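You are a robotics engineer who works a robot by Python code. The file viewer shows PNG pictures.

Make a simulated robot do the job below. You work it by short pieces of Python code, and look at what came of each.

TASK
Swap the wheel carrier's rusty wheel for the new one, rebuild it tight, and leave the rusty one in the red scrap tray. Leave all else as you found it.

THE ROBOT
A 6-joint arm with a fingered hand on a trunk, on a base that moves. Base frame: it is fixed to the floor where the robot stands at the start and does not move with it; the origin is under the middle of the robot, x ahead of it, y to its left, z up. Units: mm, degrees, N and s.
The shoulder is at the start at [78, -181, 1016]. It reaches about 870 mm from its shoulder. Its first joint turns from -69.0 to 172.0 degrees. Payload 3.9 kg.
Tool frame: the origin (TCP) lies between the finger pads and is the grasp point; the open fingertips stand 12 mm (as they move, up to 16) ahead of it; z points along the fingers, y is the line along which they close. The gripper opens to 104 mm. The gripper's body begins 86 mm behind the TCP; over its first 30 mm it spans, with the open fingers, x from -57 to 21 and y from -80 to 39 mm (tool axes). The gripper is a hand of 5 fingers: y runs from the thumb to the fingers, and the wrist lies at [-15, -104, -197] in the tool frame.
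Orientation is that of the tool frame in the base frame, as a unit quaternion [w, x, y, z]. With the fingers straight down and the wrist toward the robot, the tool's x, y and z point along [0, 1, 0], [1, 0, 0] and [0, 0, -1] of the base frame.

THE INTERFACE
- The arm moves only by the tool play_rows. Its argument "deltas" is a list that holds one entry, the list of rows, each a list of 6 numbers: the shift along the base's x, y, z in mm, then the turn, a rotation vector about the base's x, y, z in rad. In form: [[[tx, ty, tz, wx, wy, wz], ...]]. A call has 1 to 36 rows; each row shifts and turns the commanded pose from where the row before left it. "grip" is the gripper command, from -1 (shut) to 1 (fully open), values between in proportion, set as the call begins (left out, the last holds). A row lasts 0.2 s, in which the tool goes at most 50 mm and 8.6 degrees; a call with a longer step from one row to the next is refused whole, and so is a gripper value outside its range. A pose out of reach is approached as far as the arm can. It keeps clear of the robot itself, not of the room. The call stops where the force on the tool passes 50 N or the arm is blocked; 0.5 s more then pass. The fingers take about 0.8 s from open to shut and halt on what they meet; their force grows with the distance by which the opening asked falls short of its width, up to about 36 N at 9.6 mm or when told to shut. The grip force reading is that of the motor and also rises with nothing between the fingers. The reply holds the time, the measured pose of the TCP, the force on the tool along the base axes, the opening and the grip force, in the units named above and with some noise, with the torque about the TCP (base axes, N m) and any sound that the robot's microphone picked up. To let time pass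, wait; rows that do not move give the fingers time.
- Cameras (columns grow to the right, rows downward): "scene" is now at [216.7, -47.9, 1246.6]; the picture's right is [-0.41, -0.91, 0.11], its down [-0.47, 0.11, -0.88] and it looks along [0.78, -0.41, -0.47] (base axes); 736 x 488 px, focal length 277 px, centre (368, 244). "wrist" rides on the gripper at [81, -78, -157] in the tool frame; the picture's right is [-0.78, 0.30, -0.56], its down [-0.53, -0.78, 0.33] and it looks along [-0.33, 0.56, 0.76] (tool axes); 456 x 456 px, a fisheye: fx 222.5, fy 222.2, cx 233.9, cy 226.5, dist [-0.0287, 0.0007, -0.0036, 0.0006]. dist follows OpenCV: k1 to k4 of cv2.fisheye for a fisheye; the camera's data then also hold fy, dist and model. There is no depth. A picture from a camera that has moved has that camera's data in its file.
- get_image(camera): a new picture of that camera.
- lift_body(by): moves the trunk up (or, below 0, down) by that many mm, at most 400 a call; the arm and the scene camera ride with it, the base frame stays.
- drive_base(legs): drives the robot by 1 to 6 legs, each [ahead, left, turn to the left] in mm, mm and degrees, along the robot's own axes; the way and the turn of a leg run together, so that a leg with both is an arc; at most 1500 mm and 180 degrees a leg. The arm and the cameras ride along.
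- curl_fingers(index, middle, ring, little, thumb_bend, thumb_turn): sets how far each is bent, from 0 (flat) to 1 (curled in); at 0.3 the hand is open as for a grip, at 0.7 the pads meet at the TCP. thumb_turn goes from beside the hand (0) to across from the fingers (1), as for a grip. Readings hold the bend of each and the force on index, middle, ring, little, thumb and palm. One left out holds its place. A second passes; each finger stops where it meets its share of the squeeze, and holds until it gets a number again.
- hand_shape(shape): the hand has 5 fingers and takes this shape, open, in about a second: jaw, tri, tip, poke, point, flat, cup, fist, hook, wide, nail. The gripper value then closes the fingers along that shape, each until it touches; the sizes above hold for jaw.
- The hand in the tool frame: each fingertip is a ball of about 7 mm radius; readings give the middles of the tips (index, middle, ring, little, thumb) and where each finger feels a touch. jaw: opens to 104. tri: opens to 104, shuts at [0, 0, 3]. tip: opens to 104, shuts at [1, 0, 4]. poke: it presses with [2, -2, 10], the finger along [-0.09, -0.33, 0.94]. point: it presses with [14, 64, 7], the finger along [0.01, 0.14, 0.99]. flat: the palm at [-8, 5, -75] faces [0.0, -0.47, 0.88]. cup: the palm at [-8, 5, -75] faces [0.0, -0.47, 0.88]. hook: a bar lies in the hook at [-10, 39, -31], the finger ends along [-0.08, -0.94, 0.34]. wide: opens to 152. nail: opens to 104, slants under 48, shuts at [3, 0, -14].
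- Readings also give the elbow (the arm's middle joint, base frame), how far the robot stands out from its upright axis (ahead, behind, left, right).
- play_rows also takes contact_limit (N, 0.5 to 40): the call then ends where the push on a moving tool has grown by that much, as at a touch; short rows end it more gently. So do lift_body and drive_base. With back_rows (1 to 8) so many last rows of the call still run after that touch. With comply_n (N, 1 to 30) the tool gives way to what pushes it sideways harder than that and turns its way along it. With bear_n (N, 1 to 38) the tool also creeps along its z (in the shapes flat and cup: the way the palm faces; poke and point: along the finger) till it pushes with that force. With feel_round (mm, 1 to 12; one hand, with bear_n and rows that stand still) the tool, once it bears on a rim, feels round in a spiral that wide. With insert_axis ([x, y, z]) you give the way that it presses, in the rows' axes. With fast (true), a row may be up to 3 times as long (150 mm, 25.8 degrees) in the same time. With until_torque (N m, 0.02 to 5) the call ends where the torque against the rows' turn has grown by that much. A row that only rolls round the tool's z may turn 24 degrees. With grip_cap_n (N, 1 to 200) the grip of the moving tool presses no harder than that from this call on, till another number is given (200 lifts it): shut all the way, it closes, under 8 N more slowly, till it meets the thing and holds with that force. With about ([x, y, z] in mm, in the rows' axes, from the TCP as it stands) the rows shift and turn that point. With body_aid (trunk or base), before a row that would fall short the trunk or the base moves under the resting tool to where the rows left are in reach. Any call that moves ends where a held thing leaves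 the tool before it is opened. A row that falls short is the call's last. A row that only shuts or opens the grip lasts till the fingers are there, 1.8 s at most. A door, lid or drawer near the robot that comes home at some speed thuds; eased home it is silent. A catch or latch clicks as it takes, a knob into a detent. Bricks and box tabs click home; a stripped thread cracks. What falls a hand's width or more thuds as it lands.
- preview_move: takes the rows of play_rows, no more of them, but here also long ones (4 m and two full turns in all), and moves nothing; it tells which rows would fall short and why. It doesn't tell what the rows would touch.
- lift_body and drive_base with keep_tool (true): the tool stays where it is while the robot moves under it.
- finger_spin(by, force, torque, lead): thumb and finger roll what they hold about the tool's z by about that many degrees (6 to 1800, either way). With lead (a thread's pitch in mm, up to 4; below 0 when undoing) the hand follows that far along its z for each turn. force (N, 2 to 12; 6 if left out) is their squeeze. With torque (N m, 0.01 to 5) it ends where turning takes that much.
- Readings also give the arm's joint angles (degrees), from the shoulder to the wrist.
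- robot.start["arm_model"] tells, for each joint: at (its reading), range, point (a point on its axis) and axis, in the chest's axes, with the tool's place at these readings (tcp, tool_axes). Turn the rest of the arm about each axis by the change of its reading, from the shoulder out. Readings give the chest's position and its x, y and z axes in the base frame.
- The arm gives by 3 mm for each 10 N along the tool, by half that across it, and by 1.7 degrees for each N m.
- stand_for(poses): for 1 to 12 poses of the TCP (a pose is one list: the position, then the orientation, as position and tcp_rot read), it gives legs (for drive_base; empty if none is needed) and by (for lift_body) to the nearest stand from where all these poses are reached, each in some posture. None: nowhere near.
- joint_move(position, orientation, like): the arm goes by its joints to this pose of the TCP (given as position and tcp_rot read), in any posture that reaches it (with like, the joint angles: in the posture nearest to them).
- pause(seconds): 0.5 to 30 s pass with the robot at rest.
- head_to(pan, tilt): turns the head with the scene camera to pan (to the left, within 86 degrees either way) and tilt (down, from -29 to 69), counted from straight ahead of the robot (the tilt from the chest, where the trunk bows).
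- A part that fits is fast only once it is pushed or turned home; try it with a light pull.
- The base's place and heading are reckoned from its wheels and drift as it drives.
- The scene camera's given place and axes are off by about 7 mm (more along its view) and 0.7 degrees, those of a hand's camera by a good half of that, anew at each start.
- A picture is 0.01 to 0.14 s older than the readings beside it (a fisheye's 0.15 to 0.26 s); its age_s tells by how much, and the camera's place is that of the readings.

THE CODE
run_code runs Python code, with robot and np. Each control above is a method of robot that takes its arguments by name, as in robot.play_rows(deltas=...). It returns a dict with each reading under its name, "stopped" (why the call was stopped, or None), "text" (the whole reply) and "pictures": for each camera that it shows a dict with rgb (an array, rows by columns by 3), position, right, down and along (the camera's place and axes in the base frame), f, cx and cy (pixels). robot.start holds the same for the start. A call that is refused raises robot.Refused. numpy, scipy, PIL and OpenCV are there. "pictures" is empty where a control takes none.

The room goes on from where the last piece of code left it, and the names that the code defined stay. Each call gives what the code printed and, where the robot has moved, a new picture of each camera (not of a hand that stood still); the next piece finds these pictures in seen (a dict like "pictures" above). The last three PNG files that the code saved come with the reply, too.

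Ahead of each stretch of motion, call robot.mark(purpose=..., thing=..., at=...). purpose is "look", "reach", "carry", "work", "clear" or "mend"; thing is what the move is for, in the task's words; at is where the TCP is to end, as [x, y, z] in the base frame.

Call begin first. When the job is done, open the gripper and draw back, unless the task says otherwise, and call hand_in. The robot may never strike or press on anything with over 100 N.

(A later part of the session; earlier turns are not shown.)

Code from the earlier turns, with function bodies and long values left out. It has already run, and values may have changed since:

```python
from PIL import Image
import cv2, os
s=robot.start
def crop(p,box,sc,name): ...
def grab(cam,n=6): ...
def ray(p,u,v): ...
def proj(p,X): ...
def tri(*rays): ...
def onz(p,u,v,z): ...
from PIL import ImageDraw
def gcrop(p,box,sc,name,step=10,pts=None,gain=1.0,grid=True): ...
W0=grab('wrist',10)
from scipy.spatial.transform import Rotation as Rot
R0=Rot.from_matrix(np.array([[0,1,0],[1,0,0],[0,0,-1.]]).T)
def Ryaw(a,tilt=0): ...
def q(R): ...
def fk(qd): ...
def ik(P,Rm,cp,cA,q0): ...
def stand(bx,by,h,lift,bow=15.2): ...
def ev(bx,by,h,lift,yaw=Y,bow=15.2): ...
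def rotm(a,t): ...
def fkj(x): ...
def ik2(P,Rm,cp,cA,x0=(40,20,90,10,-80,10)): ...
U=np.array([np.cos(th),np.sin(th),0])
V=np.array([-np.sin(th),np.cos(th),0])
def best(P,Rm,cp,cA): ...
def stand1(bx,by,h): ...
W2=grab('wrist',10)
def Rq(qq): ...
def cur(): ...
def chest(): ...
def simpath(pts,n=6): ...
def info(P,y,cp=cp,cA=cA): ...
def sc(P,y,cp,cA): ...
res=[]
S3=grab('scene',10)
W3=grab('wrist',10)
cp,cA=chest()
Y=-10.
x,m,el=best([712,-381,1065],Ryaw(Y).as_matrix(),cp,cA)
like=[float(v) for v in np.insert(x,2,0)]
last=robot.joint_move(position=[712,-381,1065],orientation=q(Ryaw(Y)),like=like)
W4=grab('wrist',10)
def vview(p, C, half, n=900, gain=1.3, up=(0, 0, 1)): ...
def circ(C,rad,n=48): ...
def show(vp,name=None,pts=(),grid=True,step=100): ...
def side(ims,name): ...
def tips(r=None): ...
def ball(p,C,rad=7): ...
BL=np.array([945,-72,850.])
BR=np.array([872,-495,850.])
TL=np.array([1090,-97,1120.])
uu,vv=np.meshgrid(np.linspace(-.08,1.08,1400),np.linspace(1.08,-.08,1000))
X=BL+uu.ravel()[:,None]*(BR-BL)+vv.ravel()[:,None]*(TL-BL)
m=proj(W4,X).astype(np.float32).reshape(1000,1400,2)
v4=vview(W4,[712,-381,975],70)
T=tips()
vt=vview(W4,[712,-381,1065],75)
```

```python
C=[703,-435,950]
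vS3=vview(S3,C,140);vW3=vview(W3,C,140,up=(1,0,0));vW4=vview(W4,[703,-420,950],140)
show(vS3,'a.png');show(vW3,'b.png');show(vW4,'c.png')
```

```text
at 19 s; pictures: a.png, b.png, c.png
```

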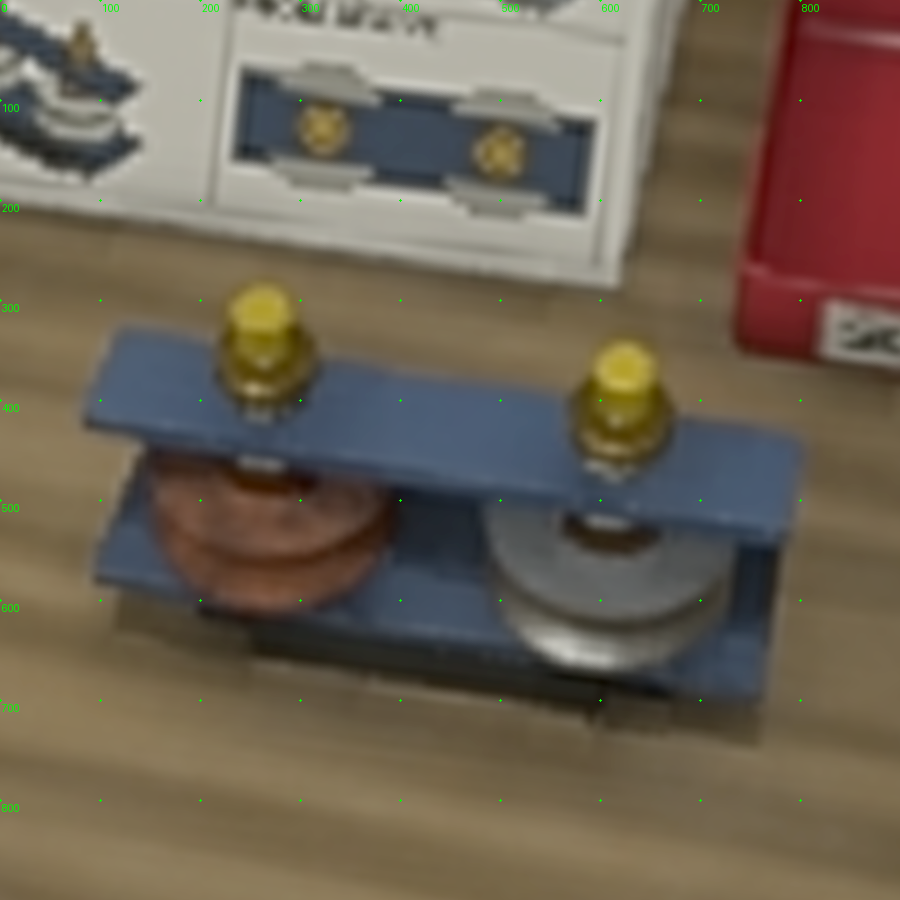

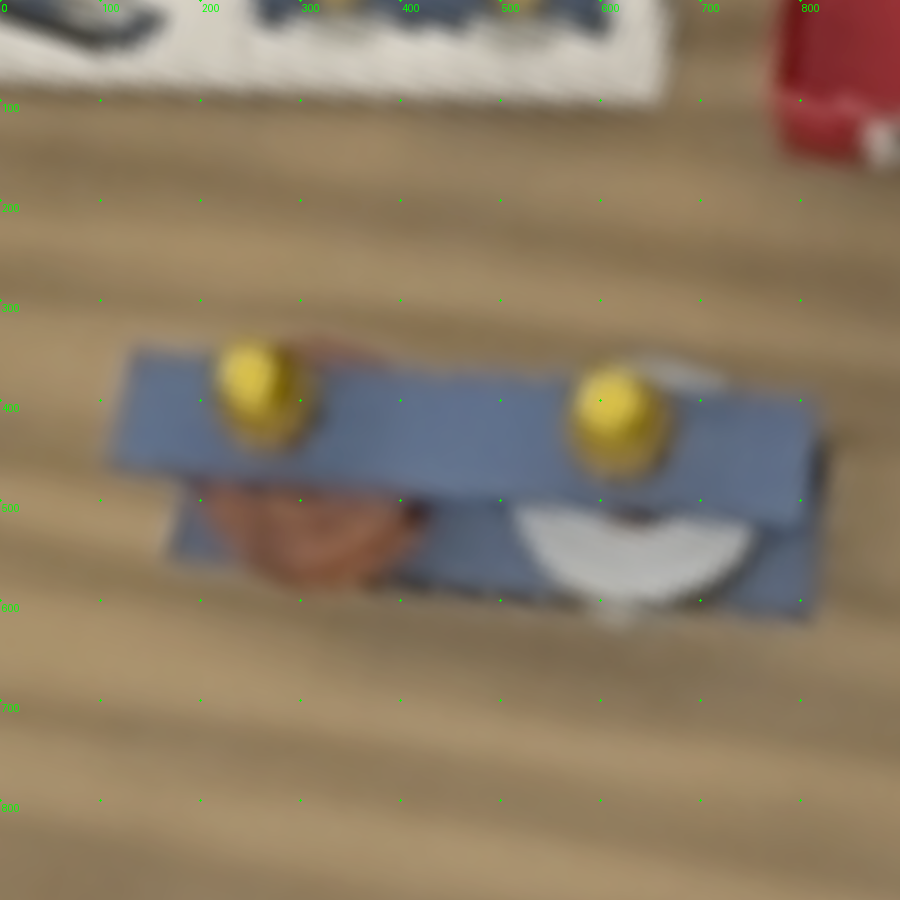

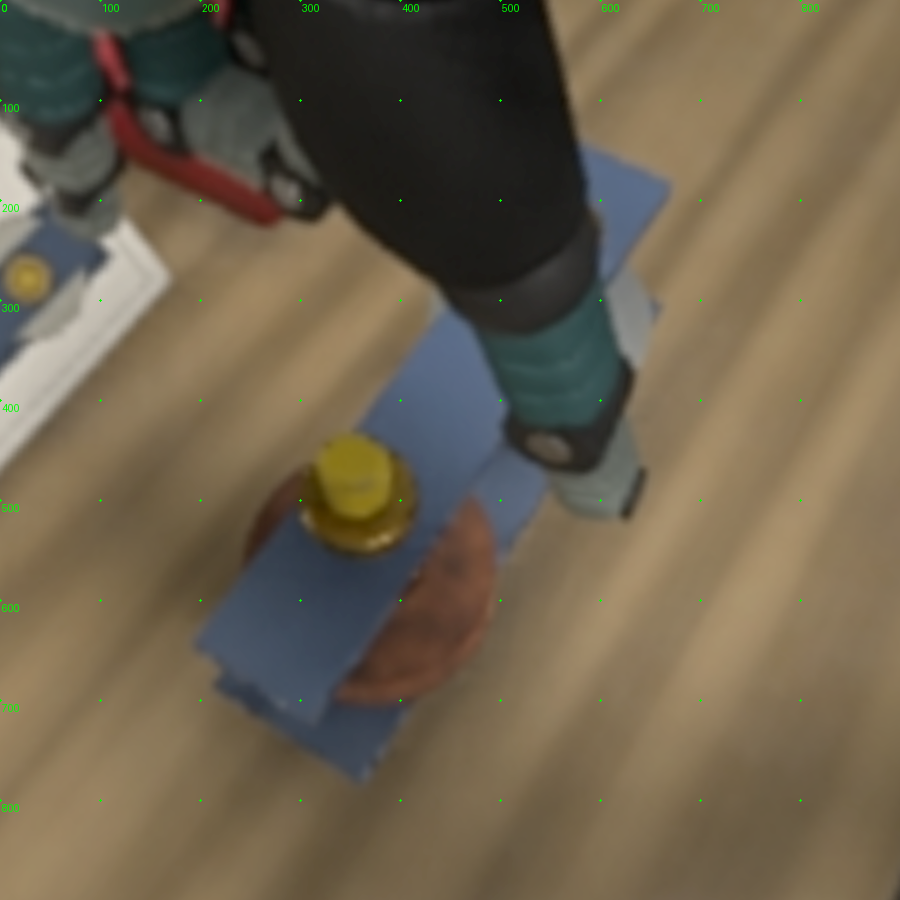

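```python
obs={'capL':[(vS3,261,309),(vW3,247,374),(v4,445,357)],'capR':[(vS3,624,367),(vW3,609,401)],
'topBL':[(vS3,117,326),(vW3,132,346),(v4,121,611)],'topFL':[(vS3,84,416),(vW3,105,465),(vW4,313,717)],
'topFR':[(vS3,791,531),(vW3,806,526),(vW4,672,183)],'topBR':[(vS3,806,437),(vW3,820,402)],
'botFL':[(vS3,95,571),(vW3,168,557),(vW4,361,779)],'botFR':[(vS3,762,692),(vW3,812,620),(vW4,662,303)],'sheetBR':[(vS3,620,286),(vW3,664,102),(vW4,172,277)]}
for k,o in obs.items():
    X,e=tri(*[ray(*a) for a in o]);print(k,X.round(1),e, tri(*[ray(*a) for a in o[1:]])[0].round(1) if len(o)>2 else '')
for z in(990,993,996,999):print(onz(v4,445,357,z).round(1))
```

```text
capL [ 713.1 -381.5  999.6] [3.6, 2.3, 2.0] [ 713.8 -383.6  998.4]
capR [ 698.  -488.9  993.7] [2.1, 2.1] 
topBL [ 741.5 -331.3  961.9] [4.4, 2.1, 2.5] [ 741.9 -333.6  962.6]
topFL [ 702.  -325.5  961.9] [3.5, 1.1, 2.7] [ 702.1 -327.3  963.3]
topFR [ 668.3 -541.5  958.6] [2.9, 2.1, 1.7] [ 668.7 -543.5  957.8]
topBR [ 708.6 -547.5  954.3] [2.2, 2.2] 
botFL [ 693.4 -324.   895.9] [4.1, 1.9, 2.7] [ 693.8 -326.   895.3]
botFR [ 658.3 -539.3  893.7] [4.2, 1.8, 3.1] [ 658.9 -541.4  894.4]
sheetBR [ 869.3 -495.   861.7] [3.2, 2.5, 1.5] [ 870.6 -497.1  859.9]
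[ 717.3 -387.5  990. ]
[ 716.4 -386.3  993. ]
[ 715.5 -385.   996. ]
[ 714.6 -383.7  999. ]
at 19 s; pictures: none, as the robot has not moved
```

```python
log=[]
def brief(r):
    e=(Rq(r['tcp_rot'])*R0.inv()).as_rotvec(degrees=True).round(1)
    print('t',r['time'],'pos',r['position'],'rot',e,'F',r['contact_force'],'T',r['torque'],'w',r['grip_width'],'gf',r['grasp_force'],'ff',r['finger forces'],'stop',r['stopped'])
    known=('time','position','tcp_rot','contact_force','torque','grip_width','grasp_force','shape','bend','finger forces','fingertips','joint angles','elbow','trunk travel','robot x','stands out','chest','head pan')
    for l in r['text'].split('\n'):
        if not l.startswith(known): print('   |',l)
def play(rows,**kw):
    global last
    rows=[[float(v) for v in x] for x in rows]
    last=robot.play_rows(deltas=[rows],**kw);log.append({k:v for k,v in last.items() if k!='pictures'});brief(last);return last
def mkrows(way,R=None,v=35,rnd=12,start=None,rfrac=(0,1)):
    p0,Ra=cur()
    if start is not None:p0=np.array(start,float)
    P=[p0]+[np.array(w,float) for w in way];pts=[P[0]]
    for i in range(1,len(P)-1):
        a,b,c=P[i-1],P[i],P[i+1];d=min(rnd,np.linalg.norm(b-a)/2,np.linalg.norm(c-b)/2)
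        s0=b+(a-b)/max(np.linalg.norm(a-b),1e-6)*d;s1=b+(c-b)/max(np.linalg.norm(c-b),1e-6)*d
        for t in np.linspace(0,1,7):pts.append((1-t)**2*s0+2*t*(1-t)*b+t*t*s1)
    pts.append(P[-1]);pts=np.array(pts);L=np.r_[0,np.cumsum(np.linalg.norm(np.diff(pts,axis=0),axis=1))]
    w=(R*Ra.inv()).as_rotvec() if R is not None else np.zeros(3)
    n=int(max(1,np.ceil(1.5*L[-1]/v),np.ceil(1.5*np.degrees(np.linalg.norm(w))/7.5/(rfrac[1]-rfrac[0]))));n=min(n,34)
    t=np.linspace(0,1,n+1);e=3*t**2-2*t**3
    Q=np.stack([np.interp(e*L[-1],L,pts[:,k]) for k in range(3)],1)
    tr=np.clip((t-rfrac[0])/(rfrac[1]-rfrac[0]),0,1);er=3*tr**2-2*tr**3
    return [np.r_[Q[i+1]-Q[i],w*(er[i+1]-er[i])] for i in range(n)]
def go(way,R=None,v=35,rnd=12,hold=0,start=None,rfrac=(0,1),**kw):
    if np.ndim(way[0])==0:way=[way]
    return play(mkrows(way,R,v,rnd,start,rfrac)+[np.zeros(6)]*hold,**kw)
def gw(w,full=104.): return float(np.clip(2*w/full-1,-1,1))
RY=Ryaw(Y)
go([714.5,-385,1022],RY,grip=gw(52))
print(last['fingertips'])
W5=grab('wrist',10);T=tips()
v5=vview(W5,[715,-385,990],55);show(v5,'a.png',[ball(W5,T[0]),ball(W5,T[4]),circ([715.5,-385,996],10)])
```

```text
t 19.8 pos [714.9, -387.0, 1020.9] rot [-0.4 -0.1 -9.8] F [-0.2, 0.8, -0.1] T [-0.01, 0.02, 0.0] w 59.1 gf 13.8 ff [0.1, 0.1, 0.0, 0.1, 0.0, 0.0] stop None
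   | joints allow a turn about the tool's z of: [50.0, -130.0]
[[0.3, 34.9, 4.2], [-9.0, -3.8, -46.7], [-23.4, -6.5, -54.9], [-36.2, -7.7, -62.6], [-0.3, -37.4, 3.2]]
at 20 s; pictures: scene, wrist, a.png
```

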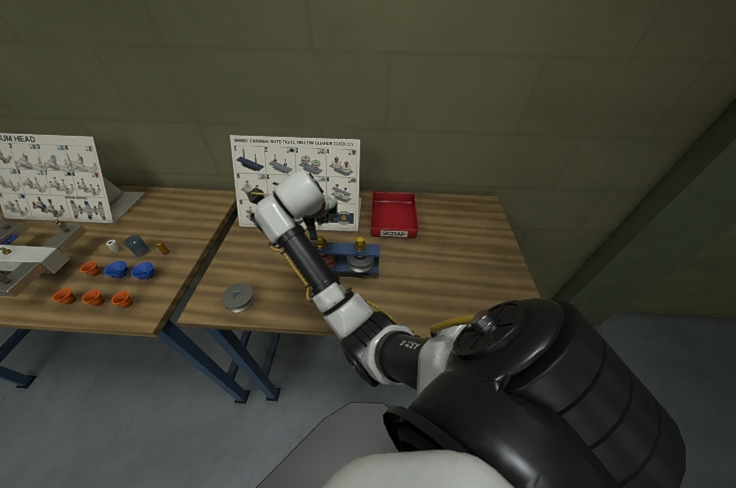

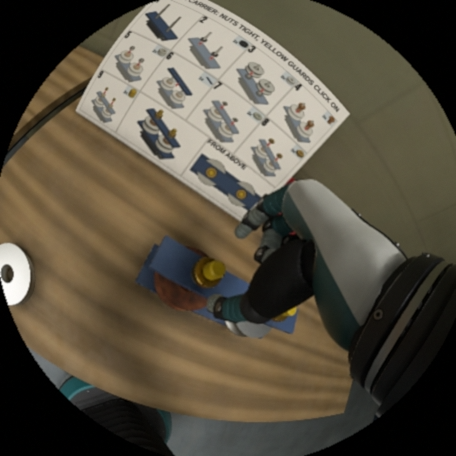

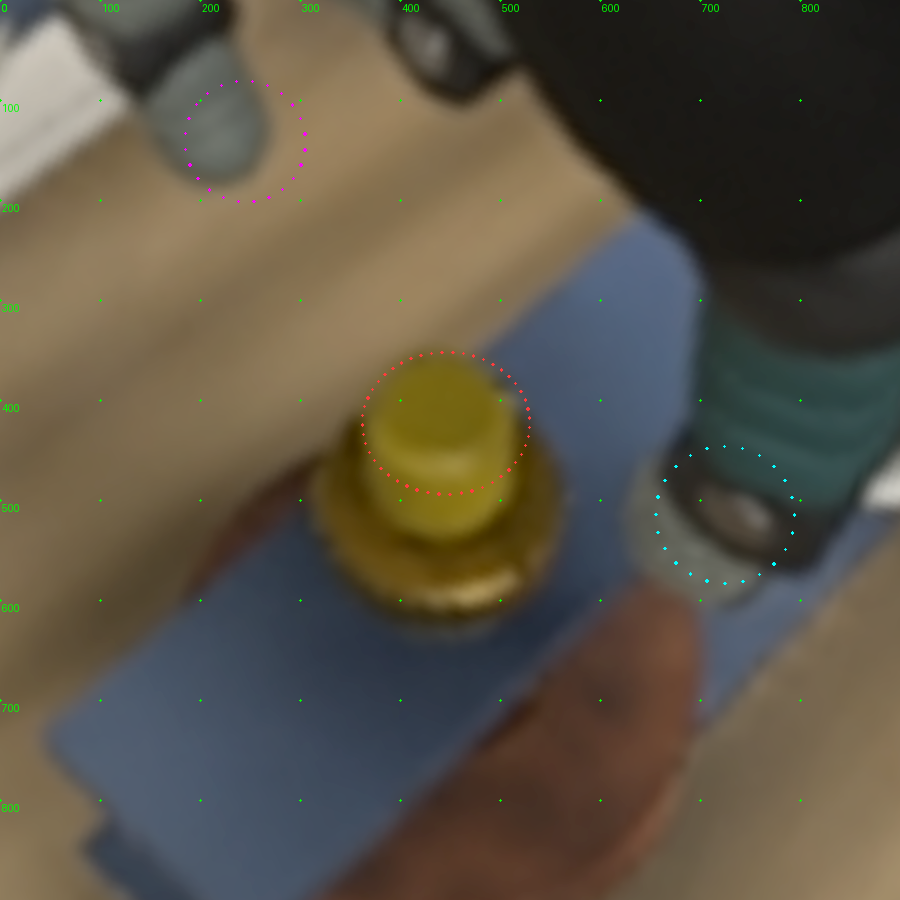

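```python
g=robot.get_image(camera='wrist');print(g['text']);print(g.keys())
```

```text
taken
dict_keys(['stopped', 'text', 'taken', 'pictures'])
at 20 s; pictures: none, as the robot has not moved
```

```python
def camR(p): return np.stack([p['right'],p['down'],p['along']],1)
ws=s['pictures']['wrist'];Rs=Rq(s['tcp_rot']).as_matrix()
CT=Rs.T@(ws['position']-np.array(s['position']));CR=Rs.T@camR(ws)
print(CT,CR)
def toolpose(p):
    R=Rot.from_matrix(camR(p)@CR.T);return p['position']-R.apply(CT),R
for p in(W0,W2,W3,W4,W5):
    a,b=toolpose(p);print(a.round(1),(b*R0.inv()).as_rotvec(degrees=True).round(2))
last=robot.pause(seconds=0.5);brief(last);print(last['fingertips'])
W5=grab('wrist',10);T=tips();a,b=toolpose(W5);print(a.round(1),(b*R0.inv()).as_rotvec(degrees=True).round(2))
v5=vview(W5,[715,-385,990],55)
G=np.array([715.5,-385,996])
m=[circ(G,9),circ(G-[0,0,16],9),circ(G-[0,0,18],15),circ(G-[0,0,28],15)]
side([show(v5,None,[ball(W5,T[0]),ball(W5,T[4])]+m),show(v4,None,m)],'a.png')
```

```text
[  81.72190399  -79.52190399 -156.77224625] [[-0.77561222 -0.53486983 -0.33497676]
 [ 0.29551222 -0.77683017  0.55607676]
 [-0.55771614  0.3323429   0.76064119]]
[ 285.8 -401.5 1128.9] [0.08 0.08 0.  ]
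[ 569.  -504.4 1430.7] [ 0.26  0.06 37.91]
[ 566.1 -581.3 1430.2] [3.200e-01 3.000e-02 3.809e+01]
[ 711.7 -381.3 1065. ] [ 0.27  0.3  -9.98]
[ 714.8 -386.5 1022.4] [-0.22 -0.08 -9.9 ]
t 20.5 pos [715.0, -387.0, 1021.1] rot [ -0.4  -0.1 -10. ] F [-0.2, -0.1, 0.3] T [-0.03, -0.01, 0.0] w 50.5 gf 0.1 ff [0.0, 0.1, 0.0, 0.0, 0.0, 0.0] stop None
   | mean force: [0.43, 0.12, -0.03]
[[0.0, 32.6, 3.7], [-9.0, -3.8, -46.7], [-25.0, -7.2, -54.8], [-36.2, -7.8, -61.3], [0.0, -33.9, 2.6]]
[ 714.8 -386.6 1022.5] [-0.2  -0.09 -9.91]
at 20 s; pictures: scene, wrist, a.png
```

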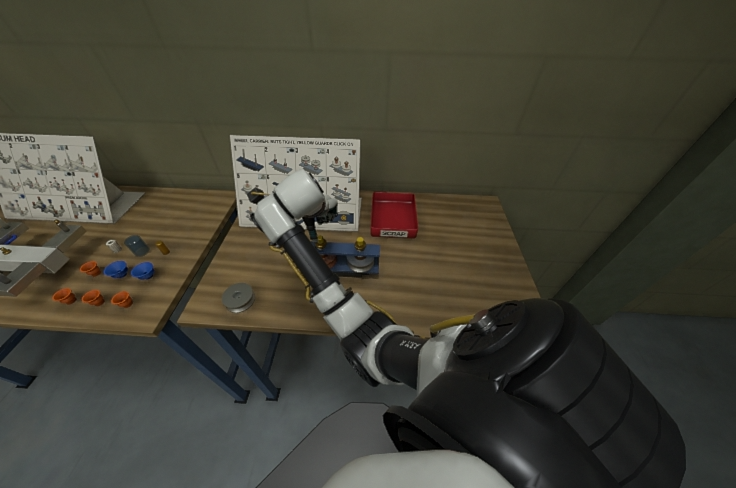

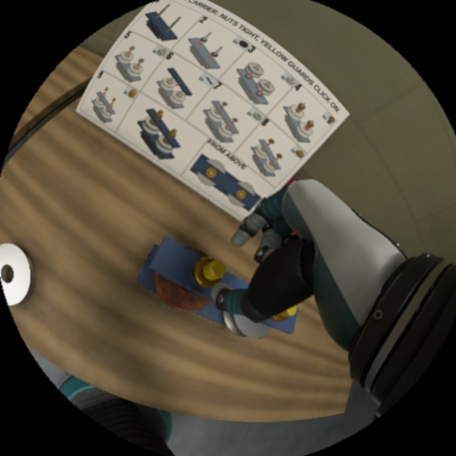

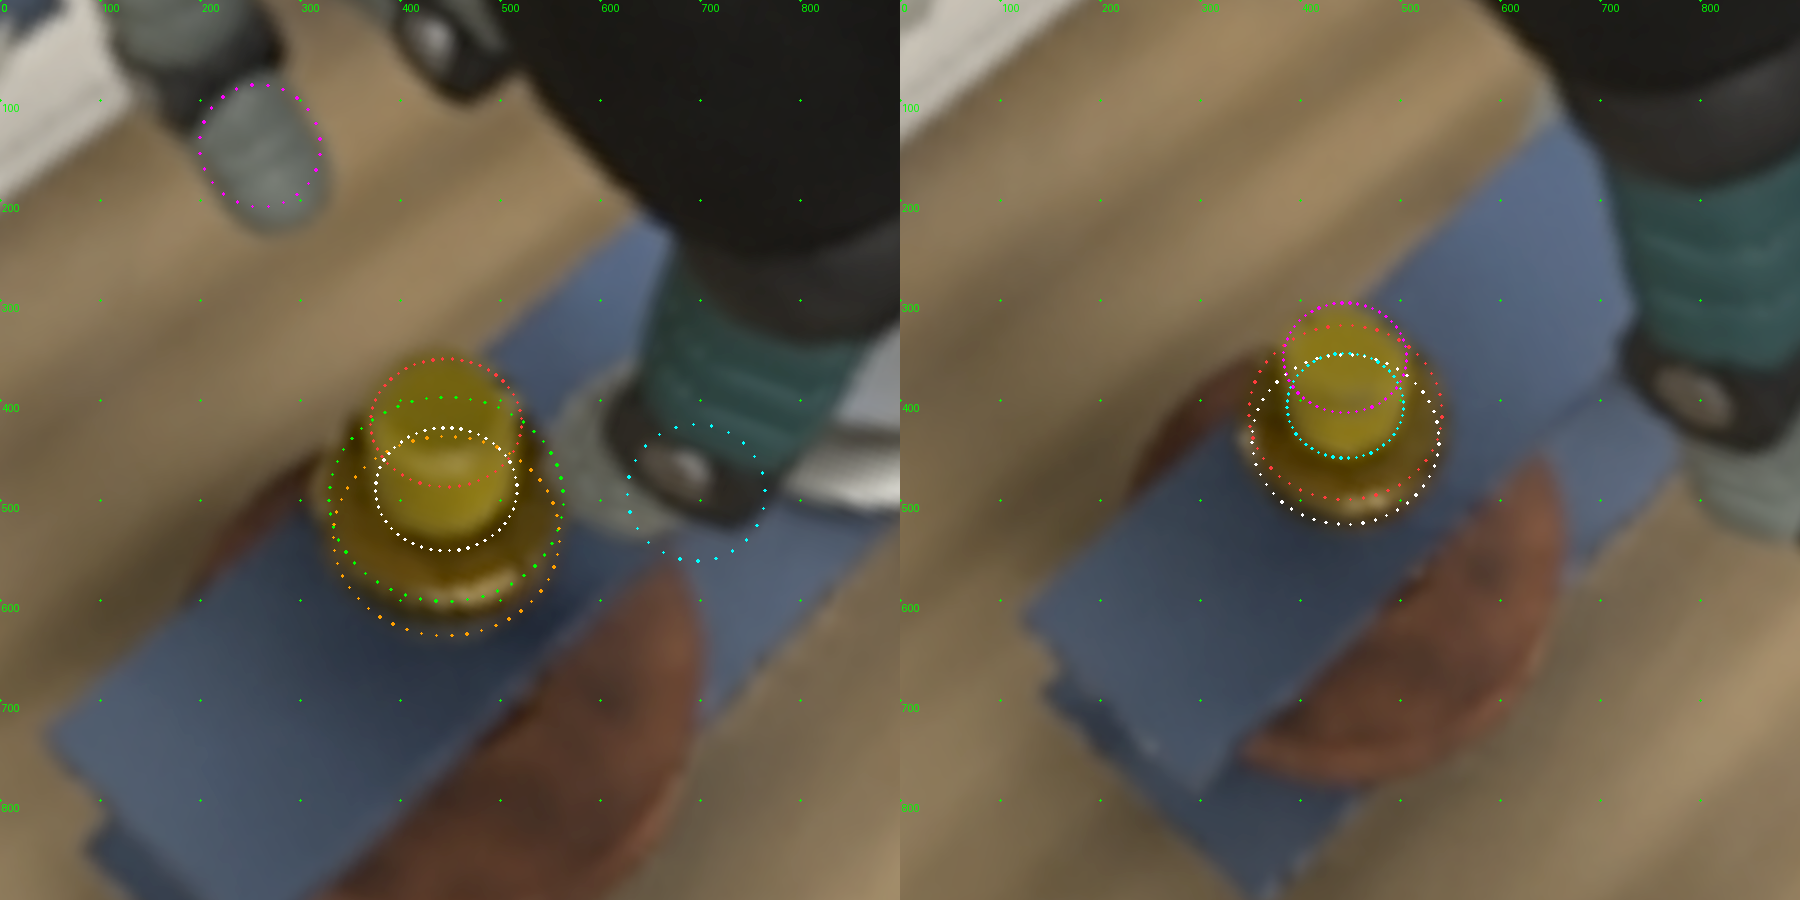

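```python
print(last['bend'],last['text'])
S5=grab('scene',8)
P,Rr=cur()
va=vview(W5,P,75);vb=vview(S5,P+[0,0,20],110,gain=1.8)
side([show(va,None,[ball(W5,T[0]),ball(W5,T[4]),P[None]]),show(vb,None,[ball(S5,T[0]),ball(S5,T[4])])],'a.png')
```

```text
[0.5, 0.93, 0.95, 0.96, 0.51, 1.0] time: 20.5
position: [715.0, -387.0, 1021.1]
tcp_rot: [0.003, 0.766, 0.643, -0.002]
contact_force: [-0.2, -0.1, 0.3]
mean force: [0.43, 0.12, -0.03]
torque: [-0.03, -0.01, 0.0]
grip_width: 50.5
grasp_force: 0.1
shape: tip
bend: [0.5, 0.93, 0.95, 0.96, 0.51, 1.0]
finger forces: [0.0, 0.1, 0.0, 0.0, 0.0, 0.0]
fingertips: [[0.0, 32.6, 3.7], [-9.0, -3.8, -46.7], [-25.0, -7.2, -54.8], [-36.2, -7.8, -61.3], [0.0, -33.9, 2.6]]
joint angles: [26.7, 5.6, 0.0, 96.8, -21.5, -96.2, 38.9]
elbow: [375.0, -493.7, 1057.4]
trunk travel left (down, up): [-438.0, 19.0]
robot x, y, heading: [94.1, -440.9, 38.0]
stands out: [566.0, 293.0, 284.0, 398.0]
chest position: [73.3, -458.1, 1333.8]
chest axes: [[0.7876, 0.6162, -0.0025], [-0.6162, 0.7876, 0.0024], [0.0035, -0.0003, 1.0]]
head pan, tilt: [-44.0, 47.0]
at 20 s; pictures: a.png
```

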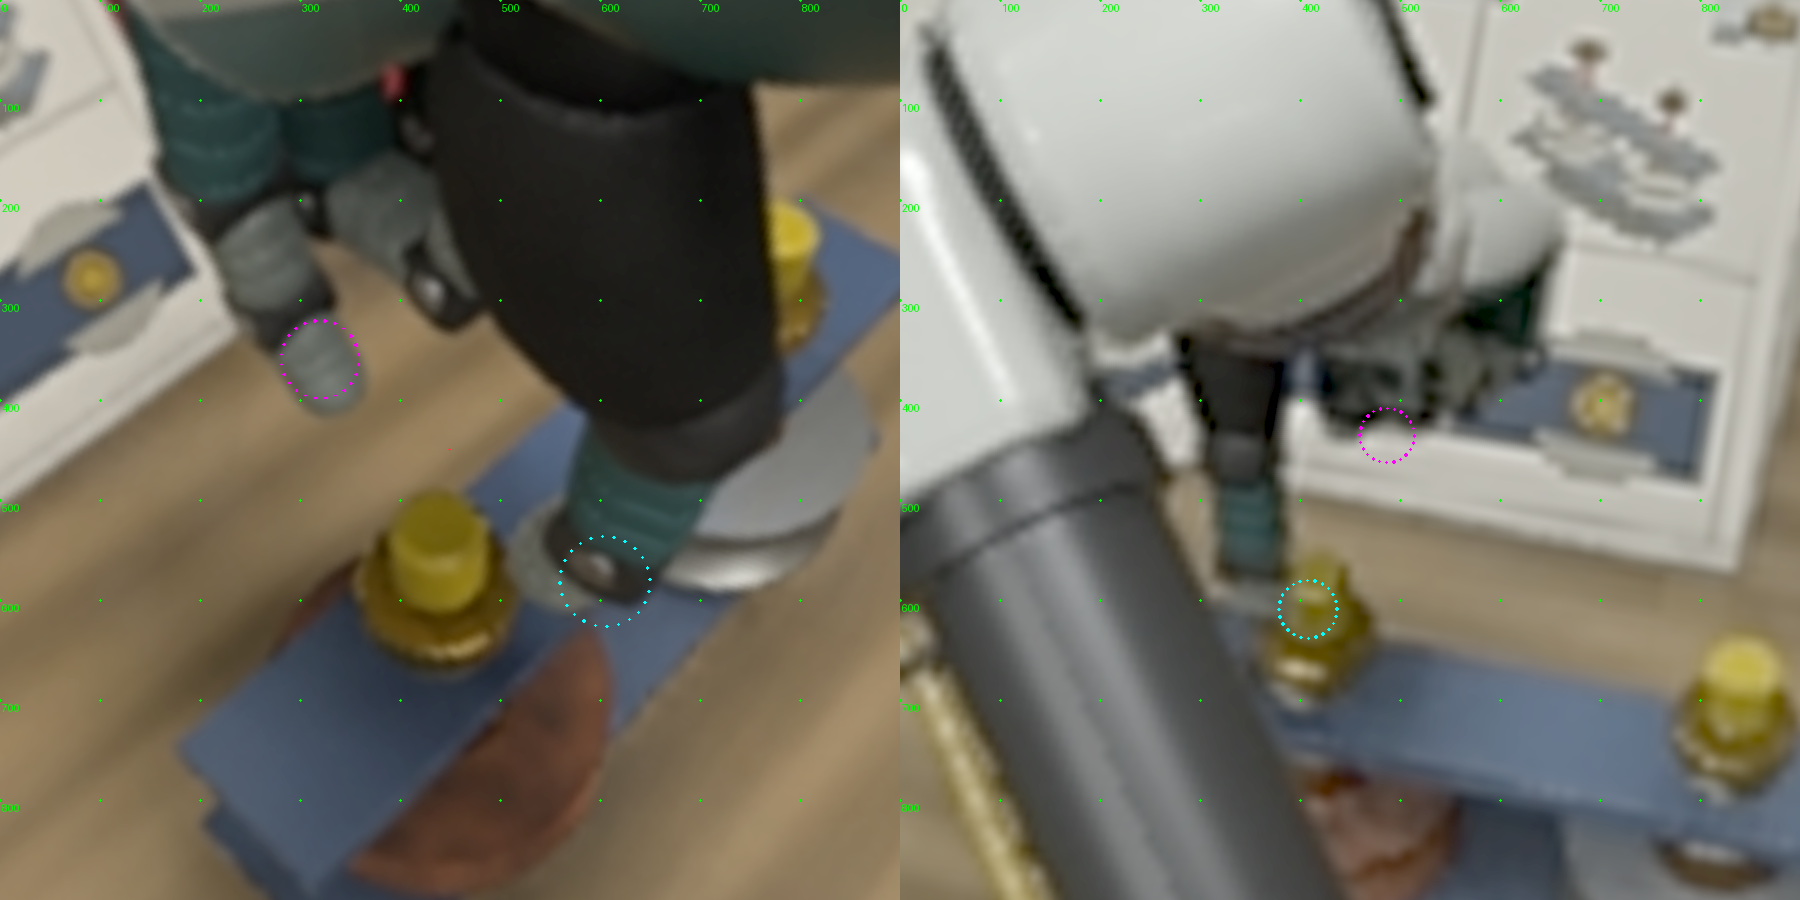

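```python
go([715.3,-385,994],RY,v=15,hold=2,contact_limit=5);print(last['fingertips'])
W6=grab('wrist',8);T=tips();a,b=toolpose(W6);print(a.round(1),(b*R0.inv()).as_rotvec(degrees=True).round(2))
v6=vview(W6,[715,-385,990],55);S6=grab('scene',8)
side([show(v6,None,[ball(W6,T[0]),ball(W6,T[4])]+m),show(vview(S6,[715,-385,990],80,gain=1.8),None,[ball(S6,T[0]),ball(S6,T[4])]+m)],'a.png')
```

```text
t 22.2 pos [714.7, -382.0, 995.3] rot [ 0.2 -0.2 -9.9] F [0.1, 0.3, -0.4] T [-0.02, 0.03, 0.02] w 50.8 gf 0.1 ff [0.1, 0.0, 0.1, 0.0, 0.0, 0.0] stop None
   | mean force: [0.48, 0.12, -0.67]
   | joints allow a turn about the tool's z of: [60.0, -140.0]
[[0.0, 32.6, 3.7], [-9.0, -3.8, -46.7], [-25.0, -7.2, -54.8], [-36.2, -7.8, -61.3], [0.0, -33.9, 2.6]]
[ 714.9 -382.7  994.8] [ 0.2  -0.05 -9.98]
at 22 s; pictures: scene, wrist, a.png
```

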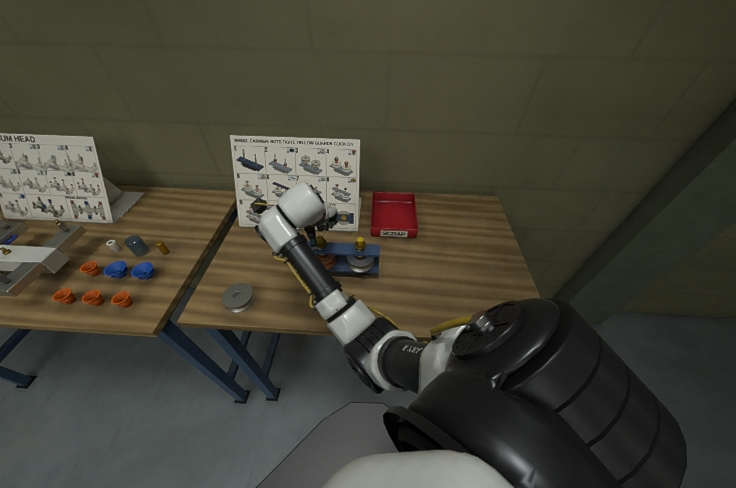

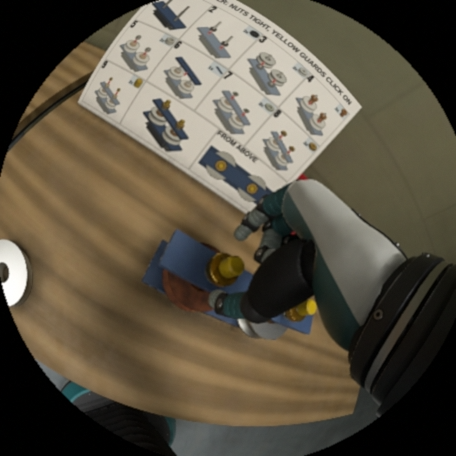

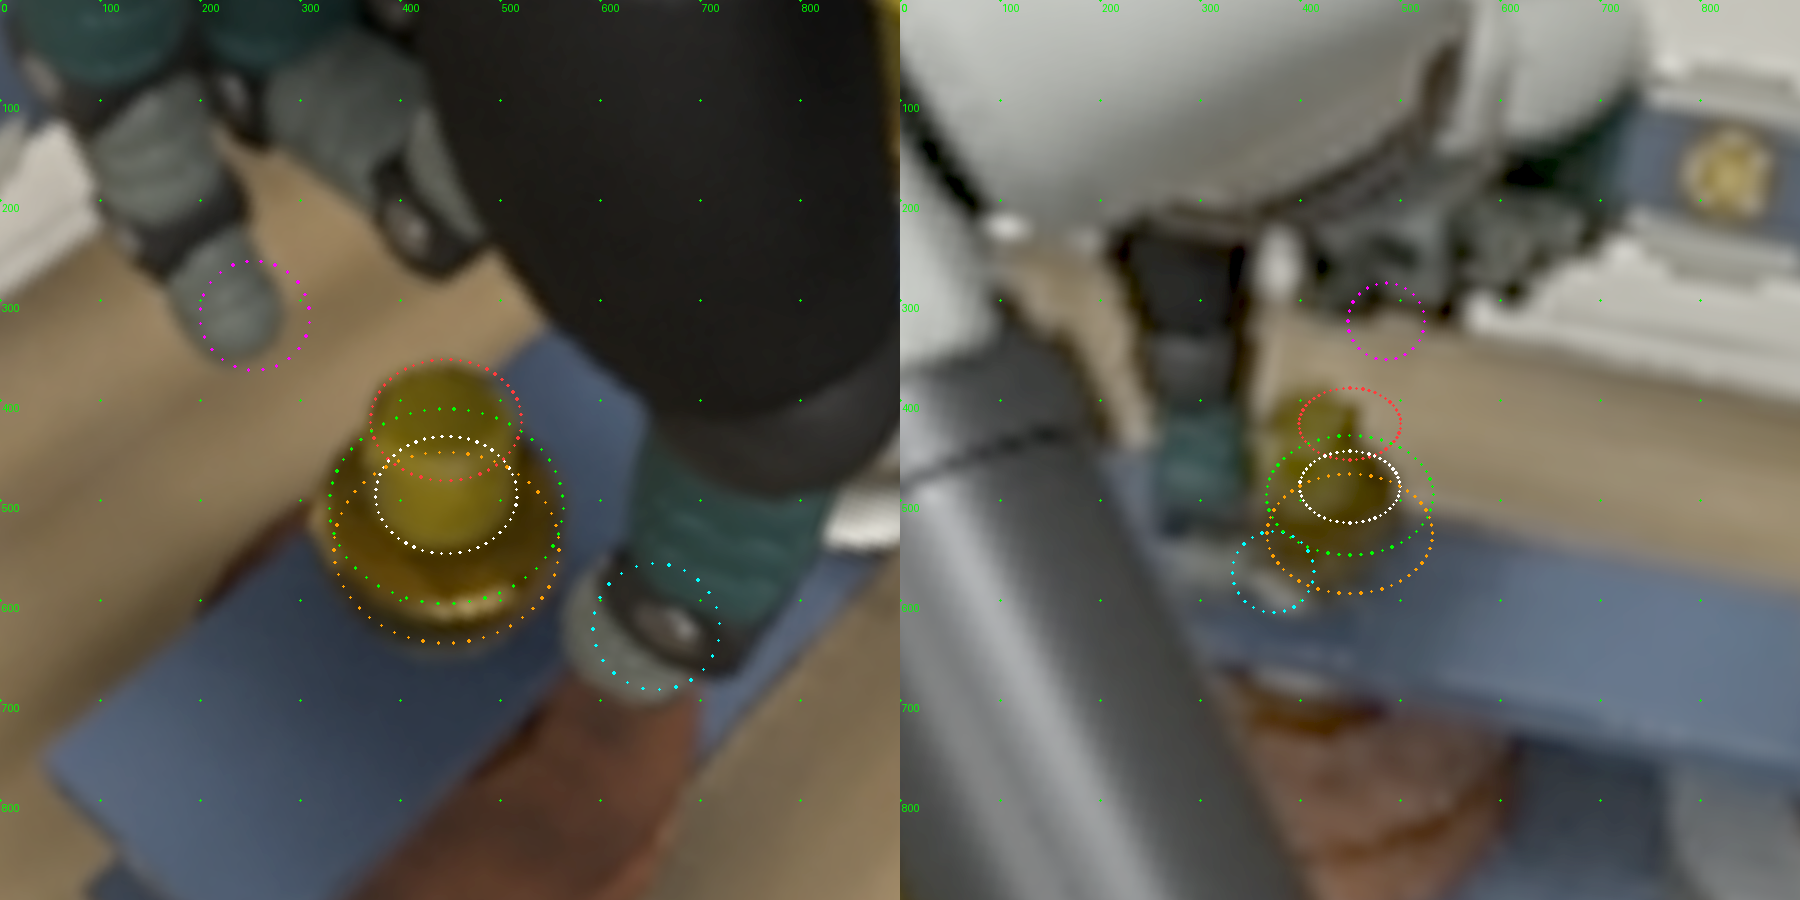

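```python
cmdR=(RY*Rq([0.003,0.766,0.643,-0.002]).inv())*(RY*Rq([-0.003,0.766,0.643,-0.001]).inv())*RY
cmdP=np.array([714.9,-382.7,994.7])
def rv(R): return (R*R0.inv()).as_rotvec(degrees=True).round(2)
print(rv(cmdR))
def play(rows,**kw):
    global last,cmdP,cmdR
    rows=[[float(v) for v in x] for x in rows]
    last=robot.play_rows(deltas=[rows],**kw)
    for x in rows: cmdP=cmdP+np.array(x[:3]);cmdR=Rot.from_rotvec(x[3:])*cmdR
    brief(last)
    if last['stopped'] or any(k in kw for k in('bear_n','comply_n')): rebase()
    log.append(dict({k:v for k,v in last.items() if k!='pictures'},cmdP=cmdP.copy(),cmdR=cmdR))
    print('   cmd',cmdP.round(1),rv(cmdR));return last
def rebase():
    global cmdP,cmdR
    cmdP=np.array(last['position'],float);cmdR=Rq(last['tcp_rot'])
def cur(): return cmdP.copy(),cmdR
Z=np.zeros(6)
go([714.5,-385.7,993.5],RY,v=4,hold=1)
play([Z]*3,grip=-1,grip_cap_n=12);print(last['fingertips']);print(last['text'])
W7=grab('wrist',8);T=tips();a,b=toolpose(W7);print(a.round(1),rv(b))
v7=vview(W7,[715,-385,990],55);show(v7,'a.png',[ball(W7,T[0]),ball(W7,T[4])]+m)
```

```text
[  0.24  -0.24 -10.04]
t 22.9 pos [716.5, -384.8, 992.1] rot [ 0.4 -0.2 -9.9] F [-1.1, -0.2, 0.0] T [0.0, 0.0, 0.02] w 50.8 gf 0.0 ff [0.0, 0.1, 0.1, 0.1, 0.1, 0.0] stop None
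   | joints allow a turn about the tool's z of: [60.0, -140.0]
   cmd [ 714.5 -385.7  993.5] [ -0.  -0. -10.]
t 25.8 pos [716.9, -384.7, 993.4] rot [ 0.4 -0.2 -9.9] F [-0.5, 1.6, 0.6] T [0.02, -0.01, -0.04] w 10.7 gf 11.9 ff [10.1, 0.0, 0.0, 0.1, 10.9, 0.1] stop None
   | mean force: [-0.41, 0.42, 0.12]
   | touch: [[-1.4, 8.7, 4.5], -, -, -, [-0.5, -8.0, 2.5]]
   | joints allow a turn about the tool's z of: [60.0, -140.0]
   cmd [ 714.5 -385.7  993.5] [ -0.  -0. -10.]
[[1.0, 12.0, 4.5], [-8.9, -3.2, -55.6], [-25.0, -6.9, -62.4], [-36.0, -8.2, -68.3], [0.3, -13.2, 2.4]]
time: 25.8
position: [716.9, -384.7, 993.4]
tcp_rot: [-0.001, 0.765, 0.643, 0.004]
contact_force: [-0.5, 1.6, 0.6]
mean force: [-0.41, 0.42, 0.12]
torque: [0.02, -0.01, -0.04]
grip_width: 10.7
grasp_force: 11.9
shape: tip
bend: [0.66, 0.98, 1.0, 1.0, 0.66, 1.0]
finger forces: [10.1, 0.0, 0.0, 0.1, 10.9, 0.1]
fingertips: [[1.0, 12.0, 4.5], [-8.9, -3.2, -55.6], [-25.0, -6.9, -62.4], [-36.0, -8.2, -68.3], [0.3, -13.2, 2.4]]
touch: [[-1.4, 8.7, 4.5], -, -, -, [-0.5, -8.0, 2.5]]
joint angles: [24.4, 5.8, 0.0, 94.6, -20.8, -91.8, 41.2]
elbow: [363.4, -500.7, 1048.2]
joints allow a turn about the tool's z of: [60.0, -140.0]
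trunk travel left (down, up): [-438.0, 19.0]
robot x, y, heading: [94.1, -440.9, 38.0]
stands out: [565.0, 293.0, 284.0, 399.0]
chest position: [73.2, -457.6, 1333.8]
chest axes: [[0.7875, 0.6163, -0.0027], [-0.6163, 0.7875, 0.002], [0.0034, 0.0001, 1.0]]
head pan, tilt: [-44.0, 47.0]
[ 715.9 -384.2  993.4] [ 0.25 -0.08 -9.96]
at 26 s; pictures: scene, wrist, a.png
```

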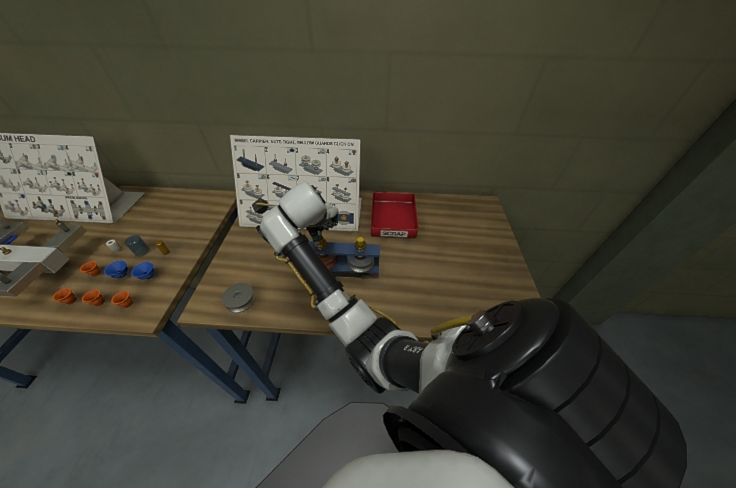

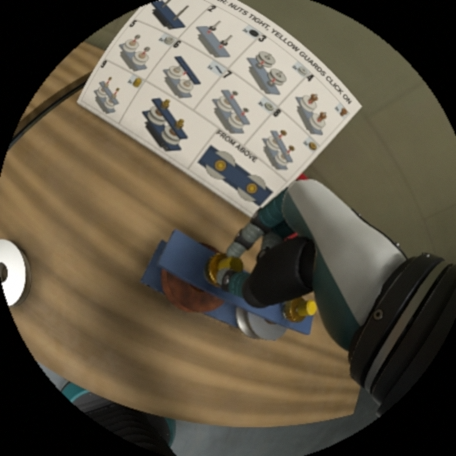

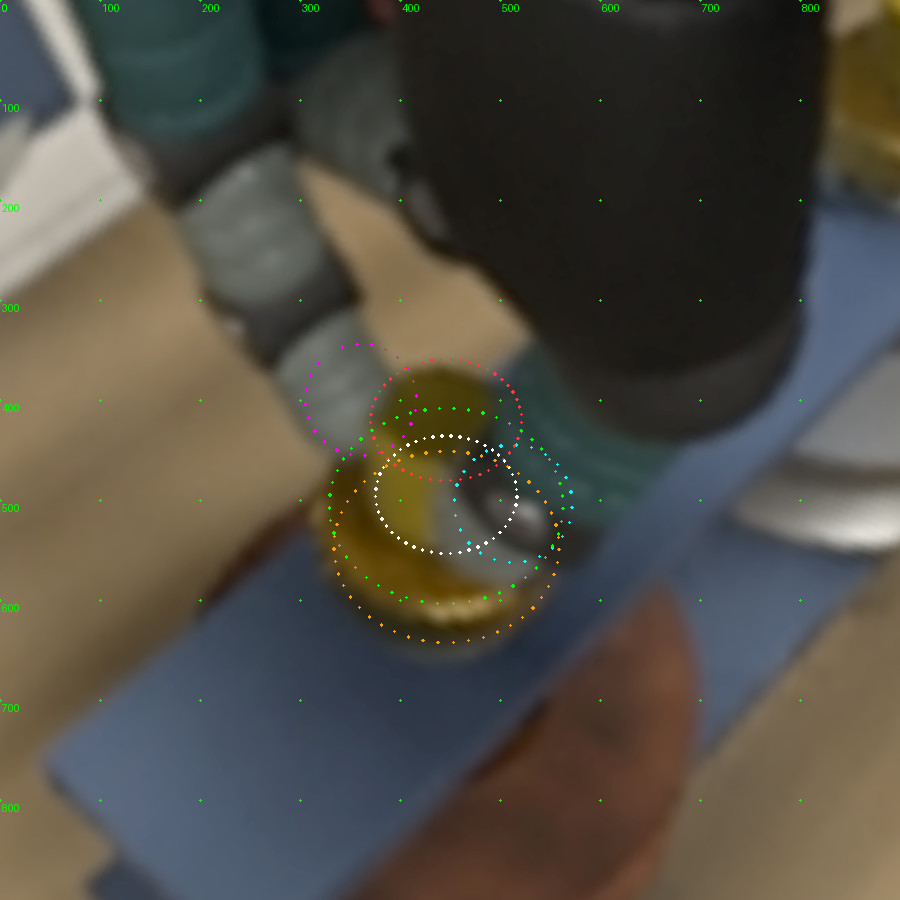

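```python
robot.mark(purpose="work",thing="left yellow guard",at=[715,-385,1020])
play([Z]+[[0,0,1.5,0,0,0]]*4,grip=-1,grip_cap_n=25);print(last['fingertips'])
W8=grab('wrist',4);v8=vview(W8,[715,-385,990],55);show(v8,'a.png',m)
```

```text
t 27.2 pos [715.6, -384.2, 1001.2] rot [ 0.4 -0.2 -9.8] F [2.5, 4.4, 0.4] T [0.04, -0.06, 0.0] w 7.8 gf 24.5 ff [18.3, 0.1, 0.1, 0.1, 17.1, 0.0] stop None
   | touch: [[-4.0, 5.5, 8.0], -, -, -, [-1.5, -6.1, 7.6]]
   | joints allow a turn about the tool's z of: [60.0, -140.0]
   | heard: pop
   cmd [ 714.5 -385.7  999.5] [ -0.  -0. -10.]
[[2.0, 7.9, 2.6], [-8.3, -2.3, -58.6], [-25.2, -4.6, -65.0], [-36.8, -6.2, -70.9], [3.3, -5.2, 0.2]]
at 27 s; pictures: scene, wrist, a.png
```

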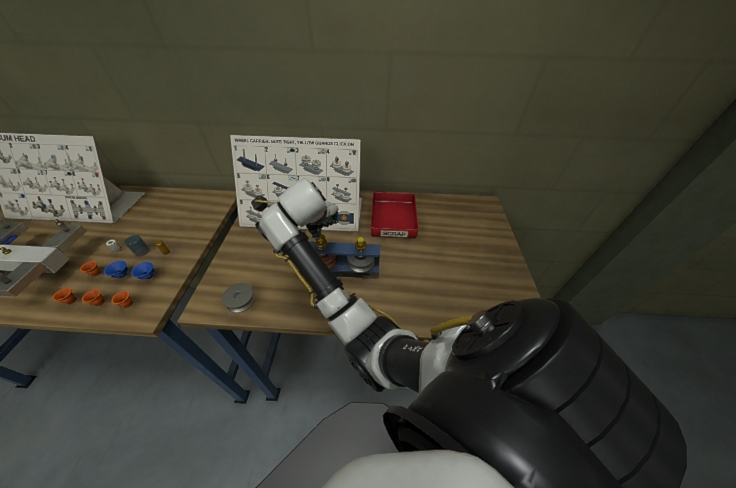

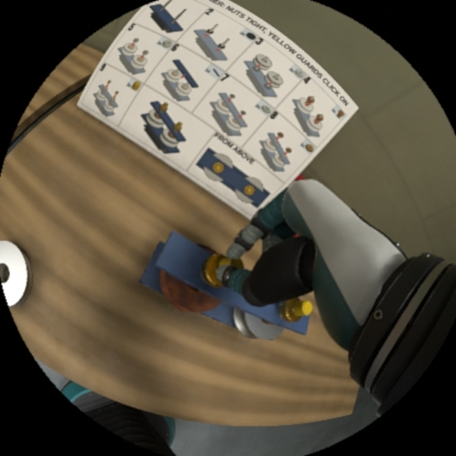

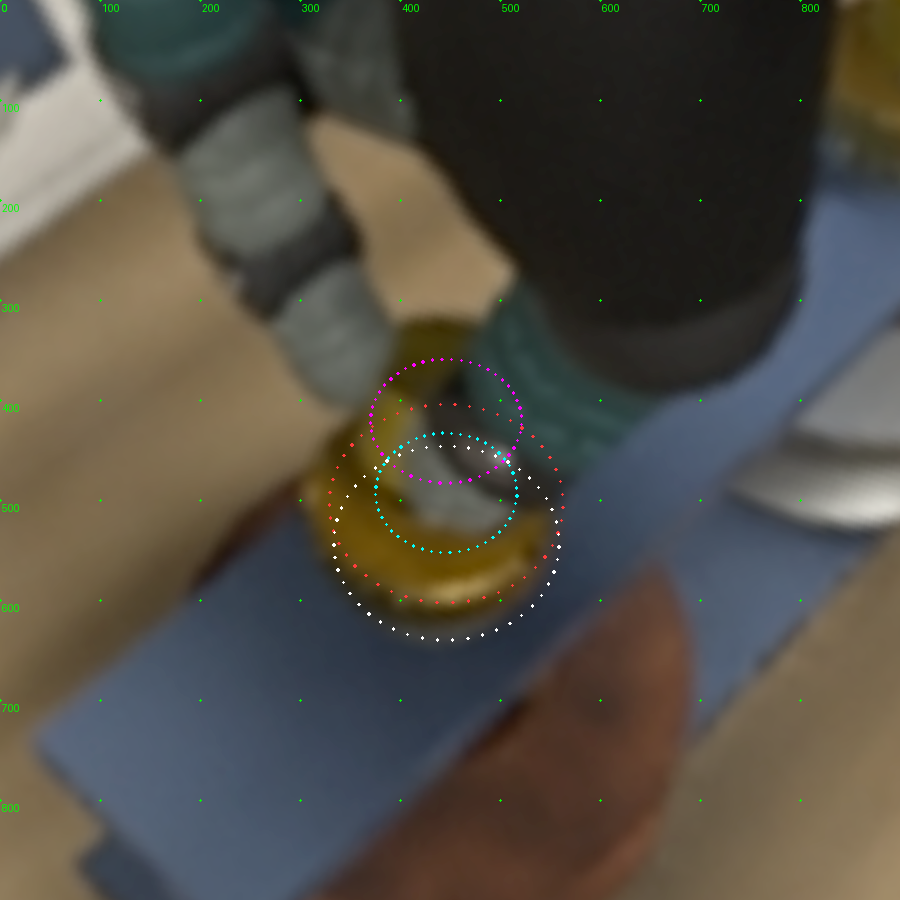

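```python
play([Z]*3,grip=-1,grip_cap_n=8);print(last['fingertips'])
W8=grab('wrist',4);v8=vview(W8,[715,-385,990],55);T=tips();a,b=toolpose(W8);print(a.round(1),rv(b));show(v8,'a.png',[ball(W8,T[0]),ball(W8,T[4])]+m)
```

```text
t 28.7 pos [714.7, -385.3, 1000.1] rot [  0.2  -0.2 -10. ] F [-1.0, 0.3, 0.0] T [0.03, 0.04, 0.0] w 0.1 gf 9.0 ff [0.0, 0.0, 0.0, 0.1, 0.0, 0.0] stop stopped in row 3: the held thing left the tool; the commanded pose is now the measured one
   | mean force: [1.27, 2.73, 1.38]
   | joints allow a turn about the tool's z of: [60.0, -140.0]
   | stopped in row 3: the held thing left the tool; the commanded pose is now the measured one
   cmd [ 714.7 -385.3 1000.1] [ 0.16 -0.16 -9.98]
[[2.1, 6.4, 3.4], [-9.0, -5.2, -48.6], [-25.0, -7.7, -55.8], [-35.6, -7.7, -62.8], [0.1, -4.5, 2.9]]
[ 715.1 -385.3 1000.1] [ 0.38 -0.04 -9.87]
at 29 s; pictures: scene, wrist, a.png
```

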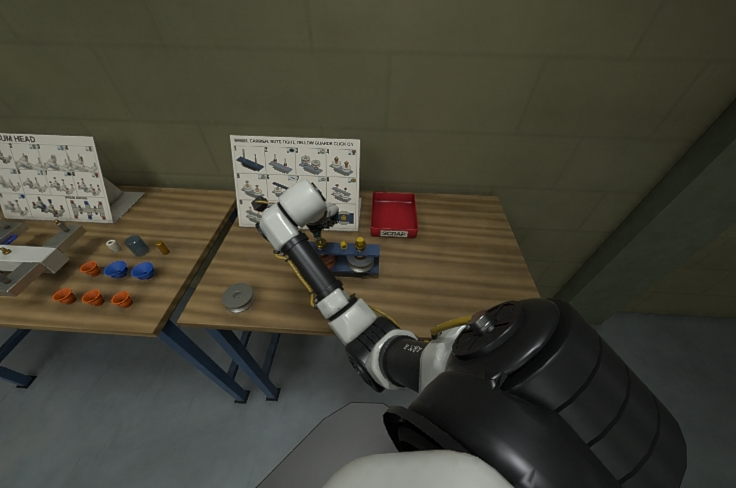

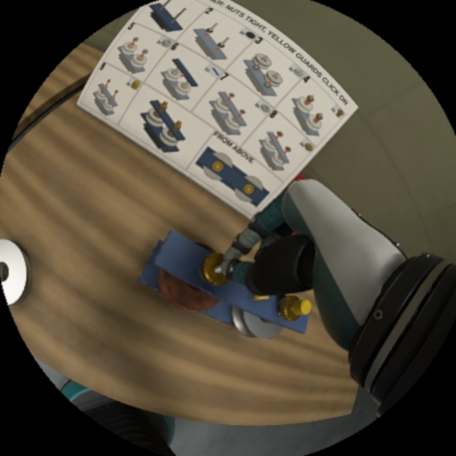

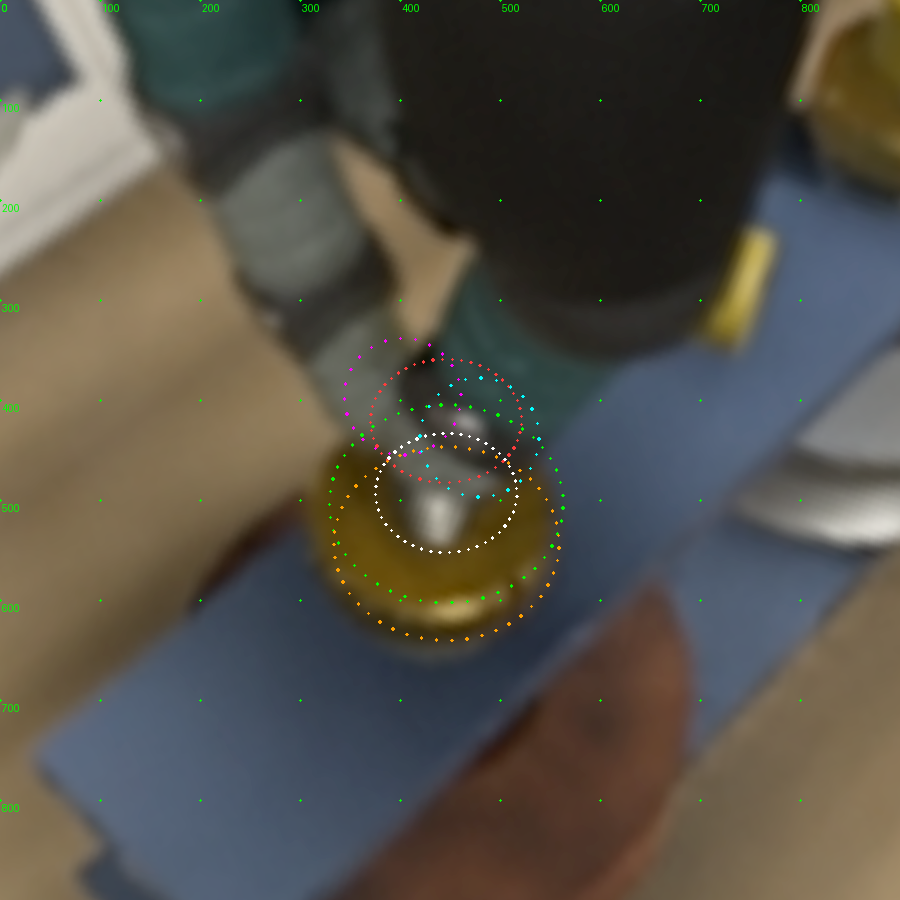

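```python
S8=grab('scene',12)
side([show(vview(S8,[705,-435,965],70,gain=1.6)),show(vview(W8,[705,-435,965],70))],'a.png')
```

```text
at 29 s; pictures: a.png
```

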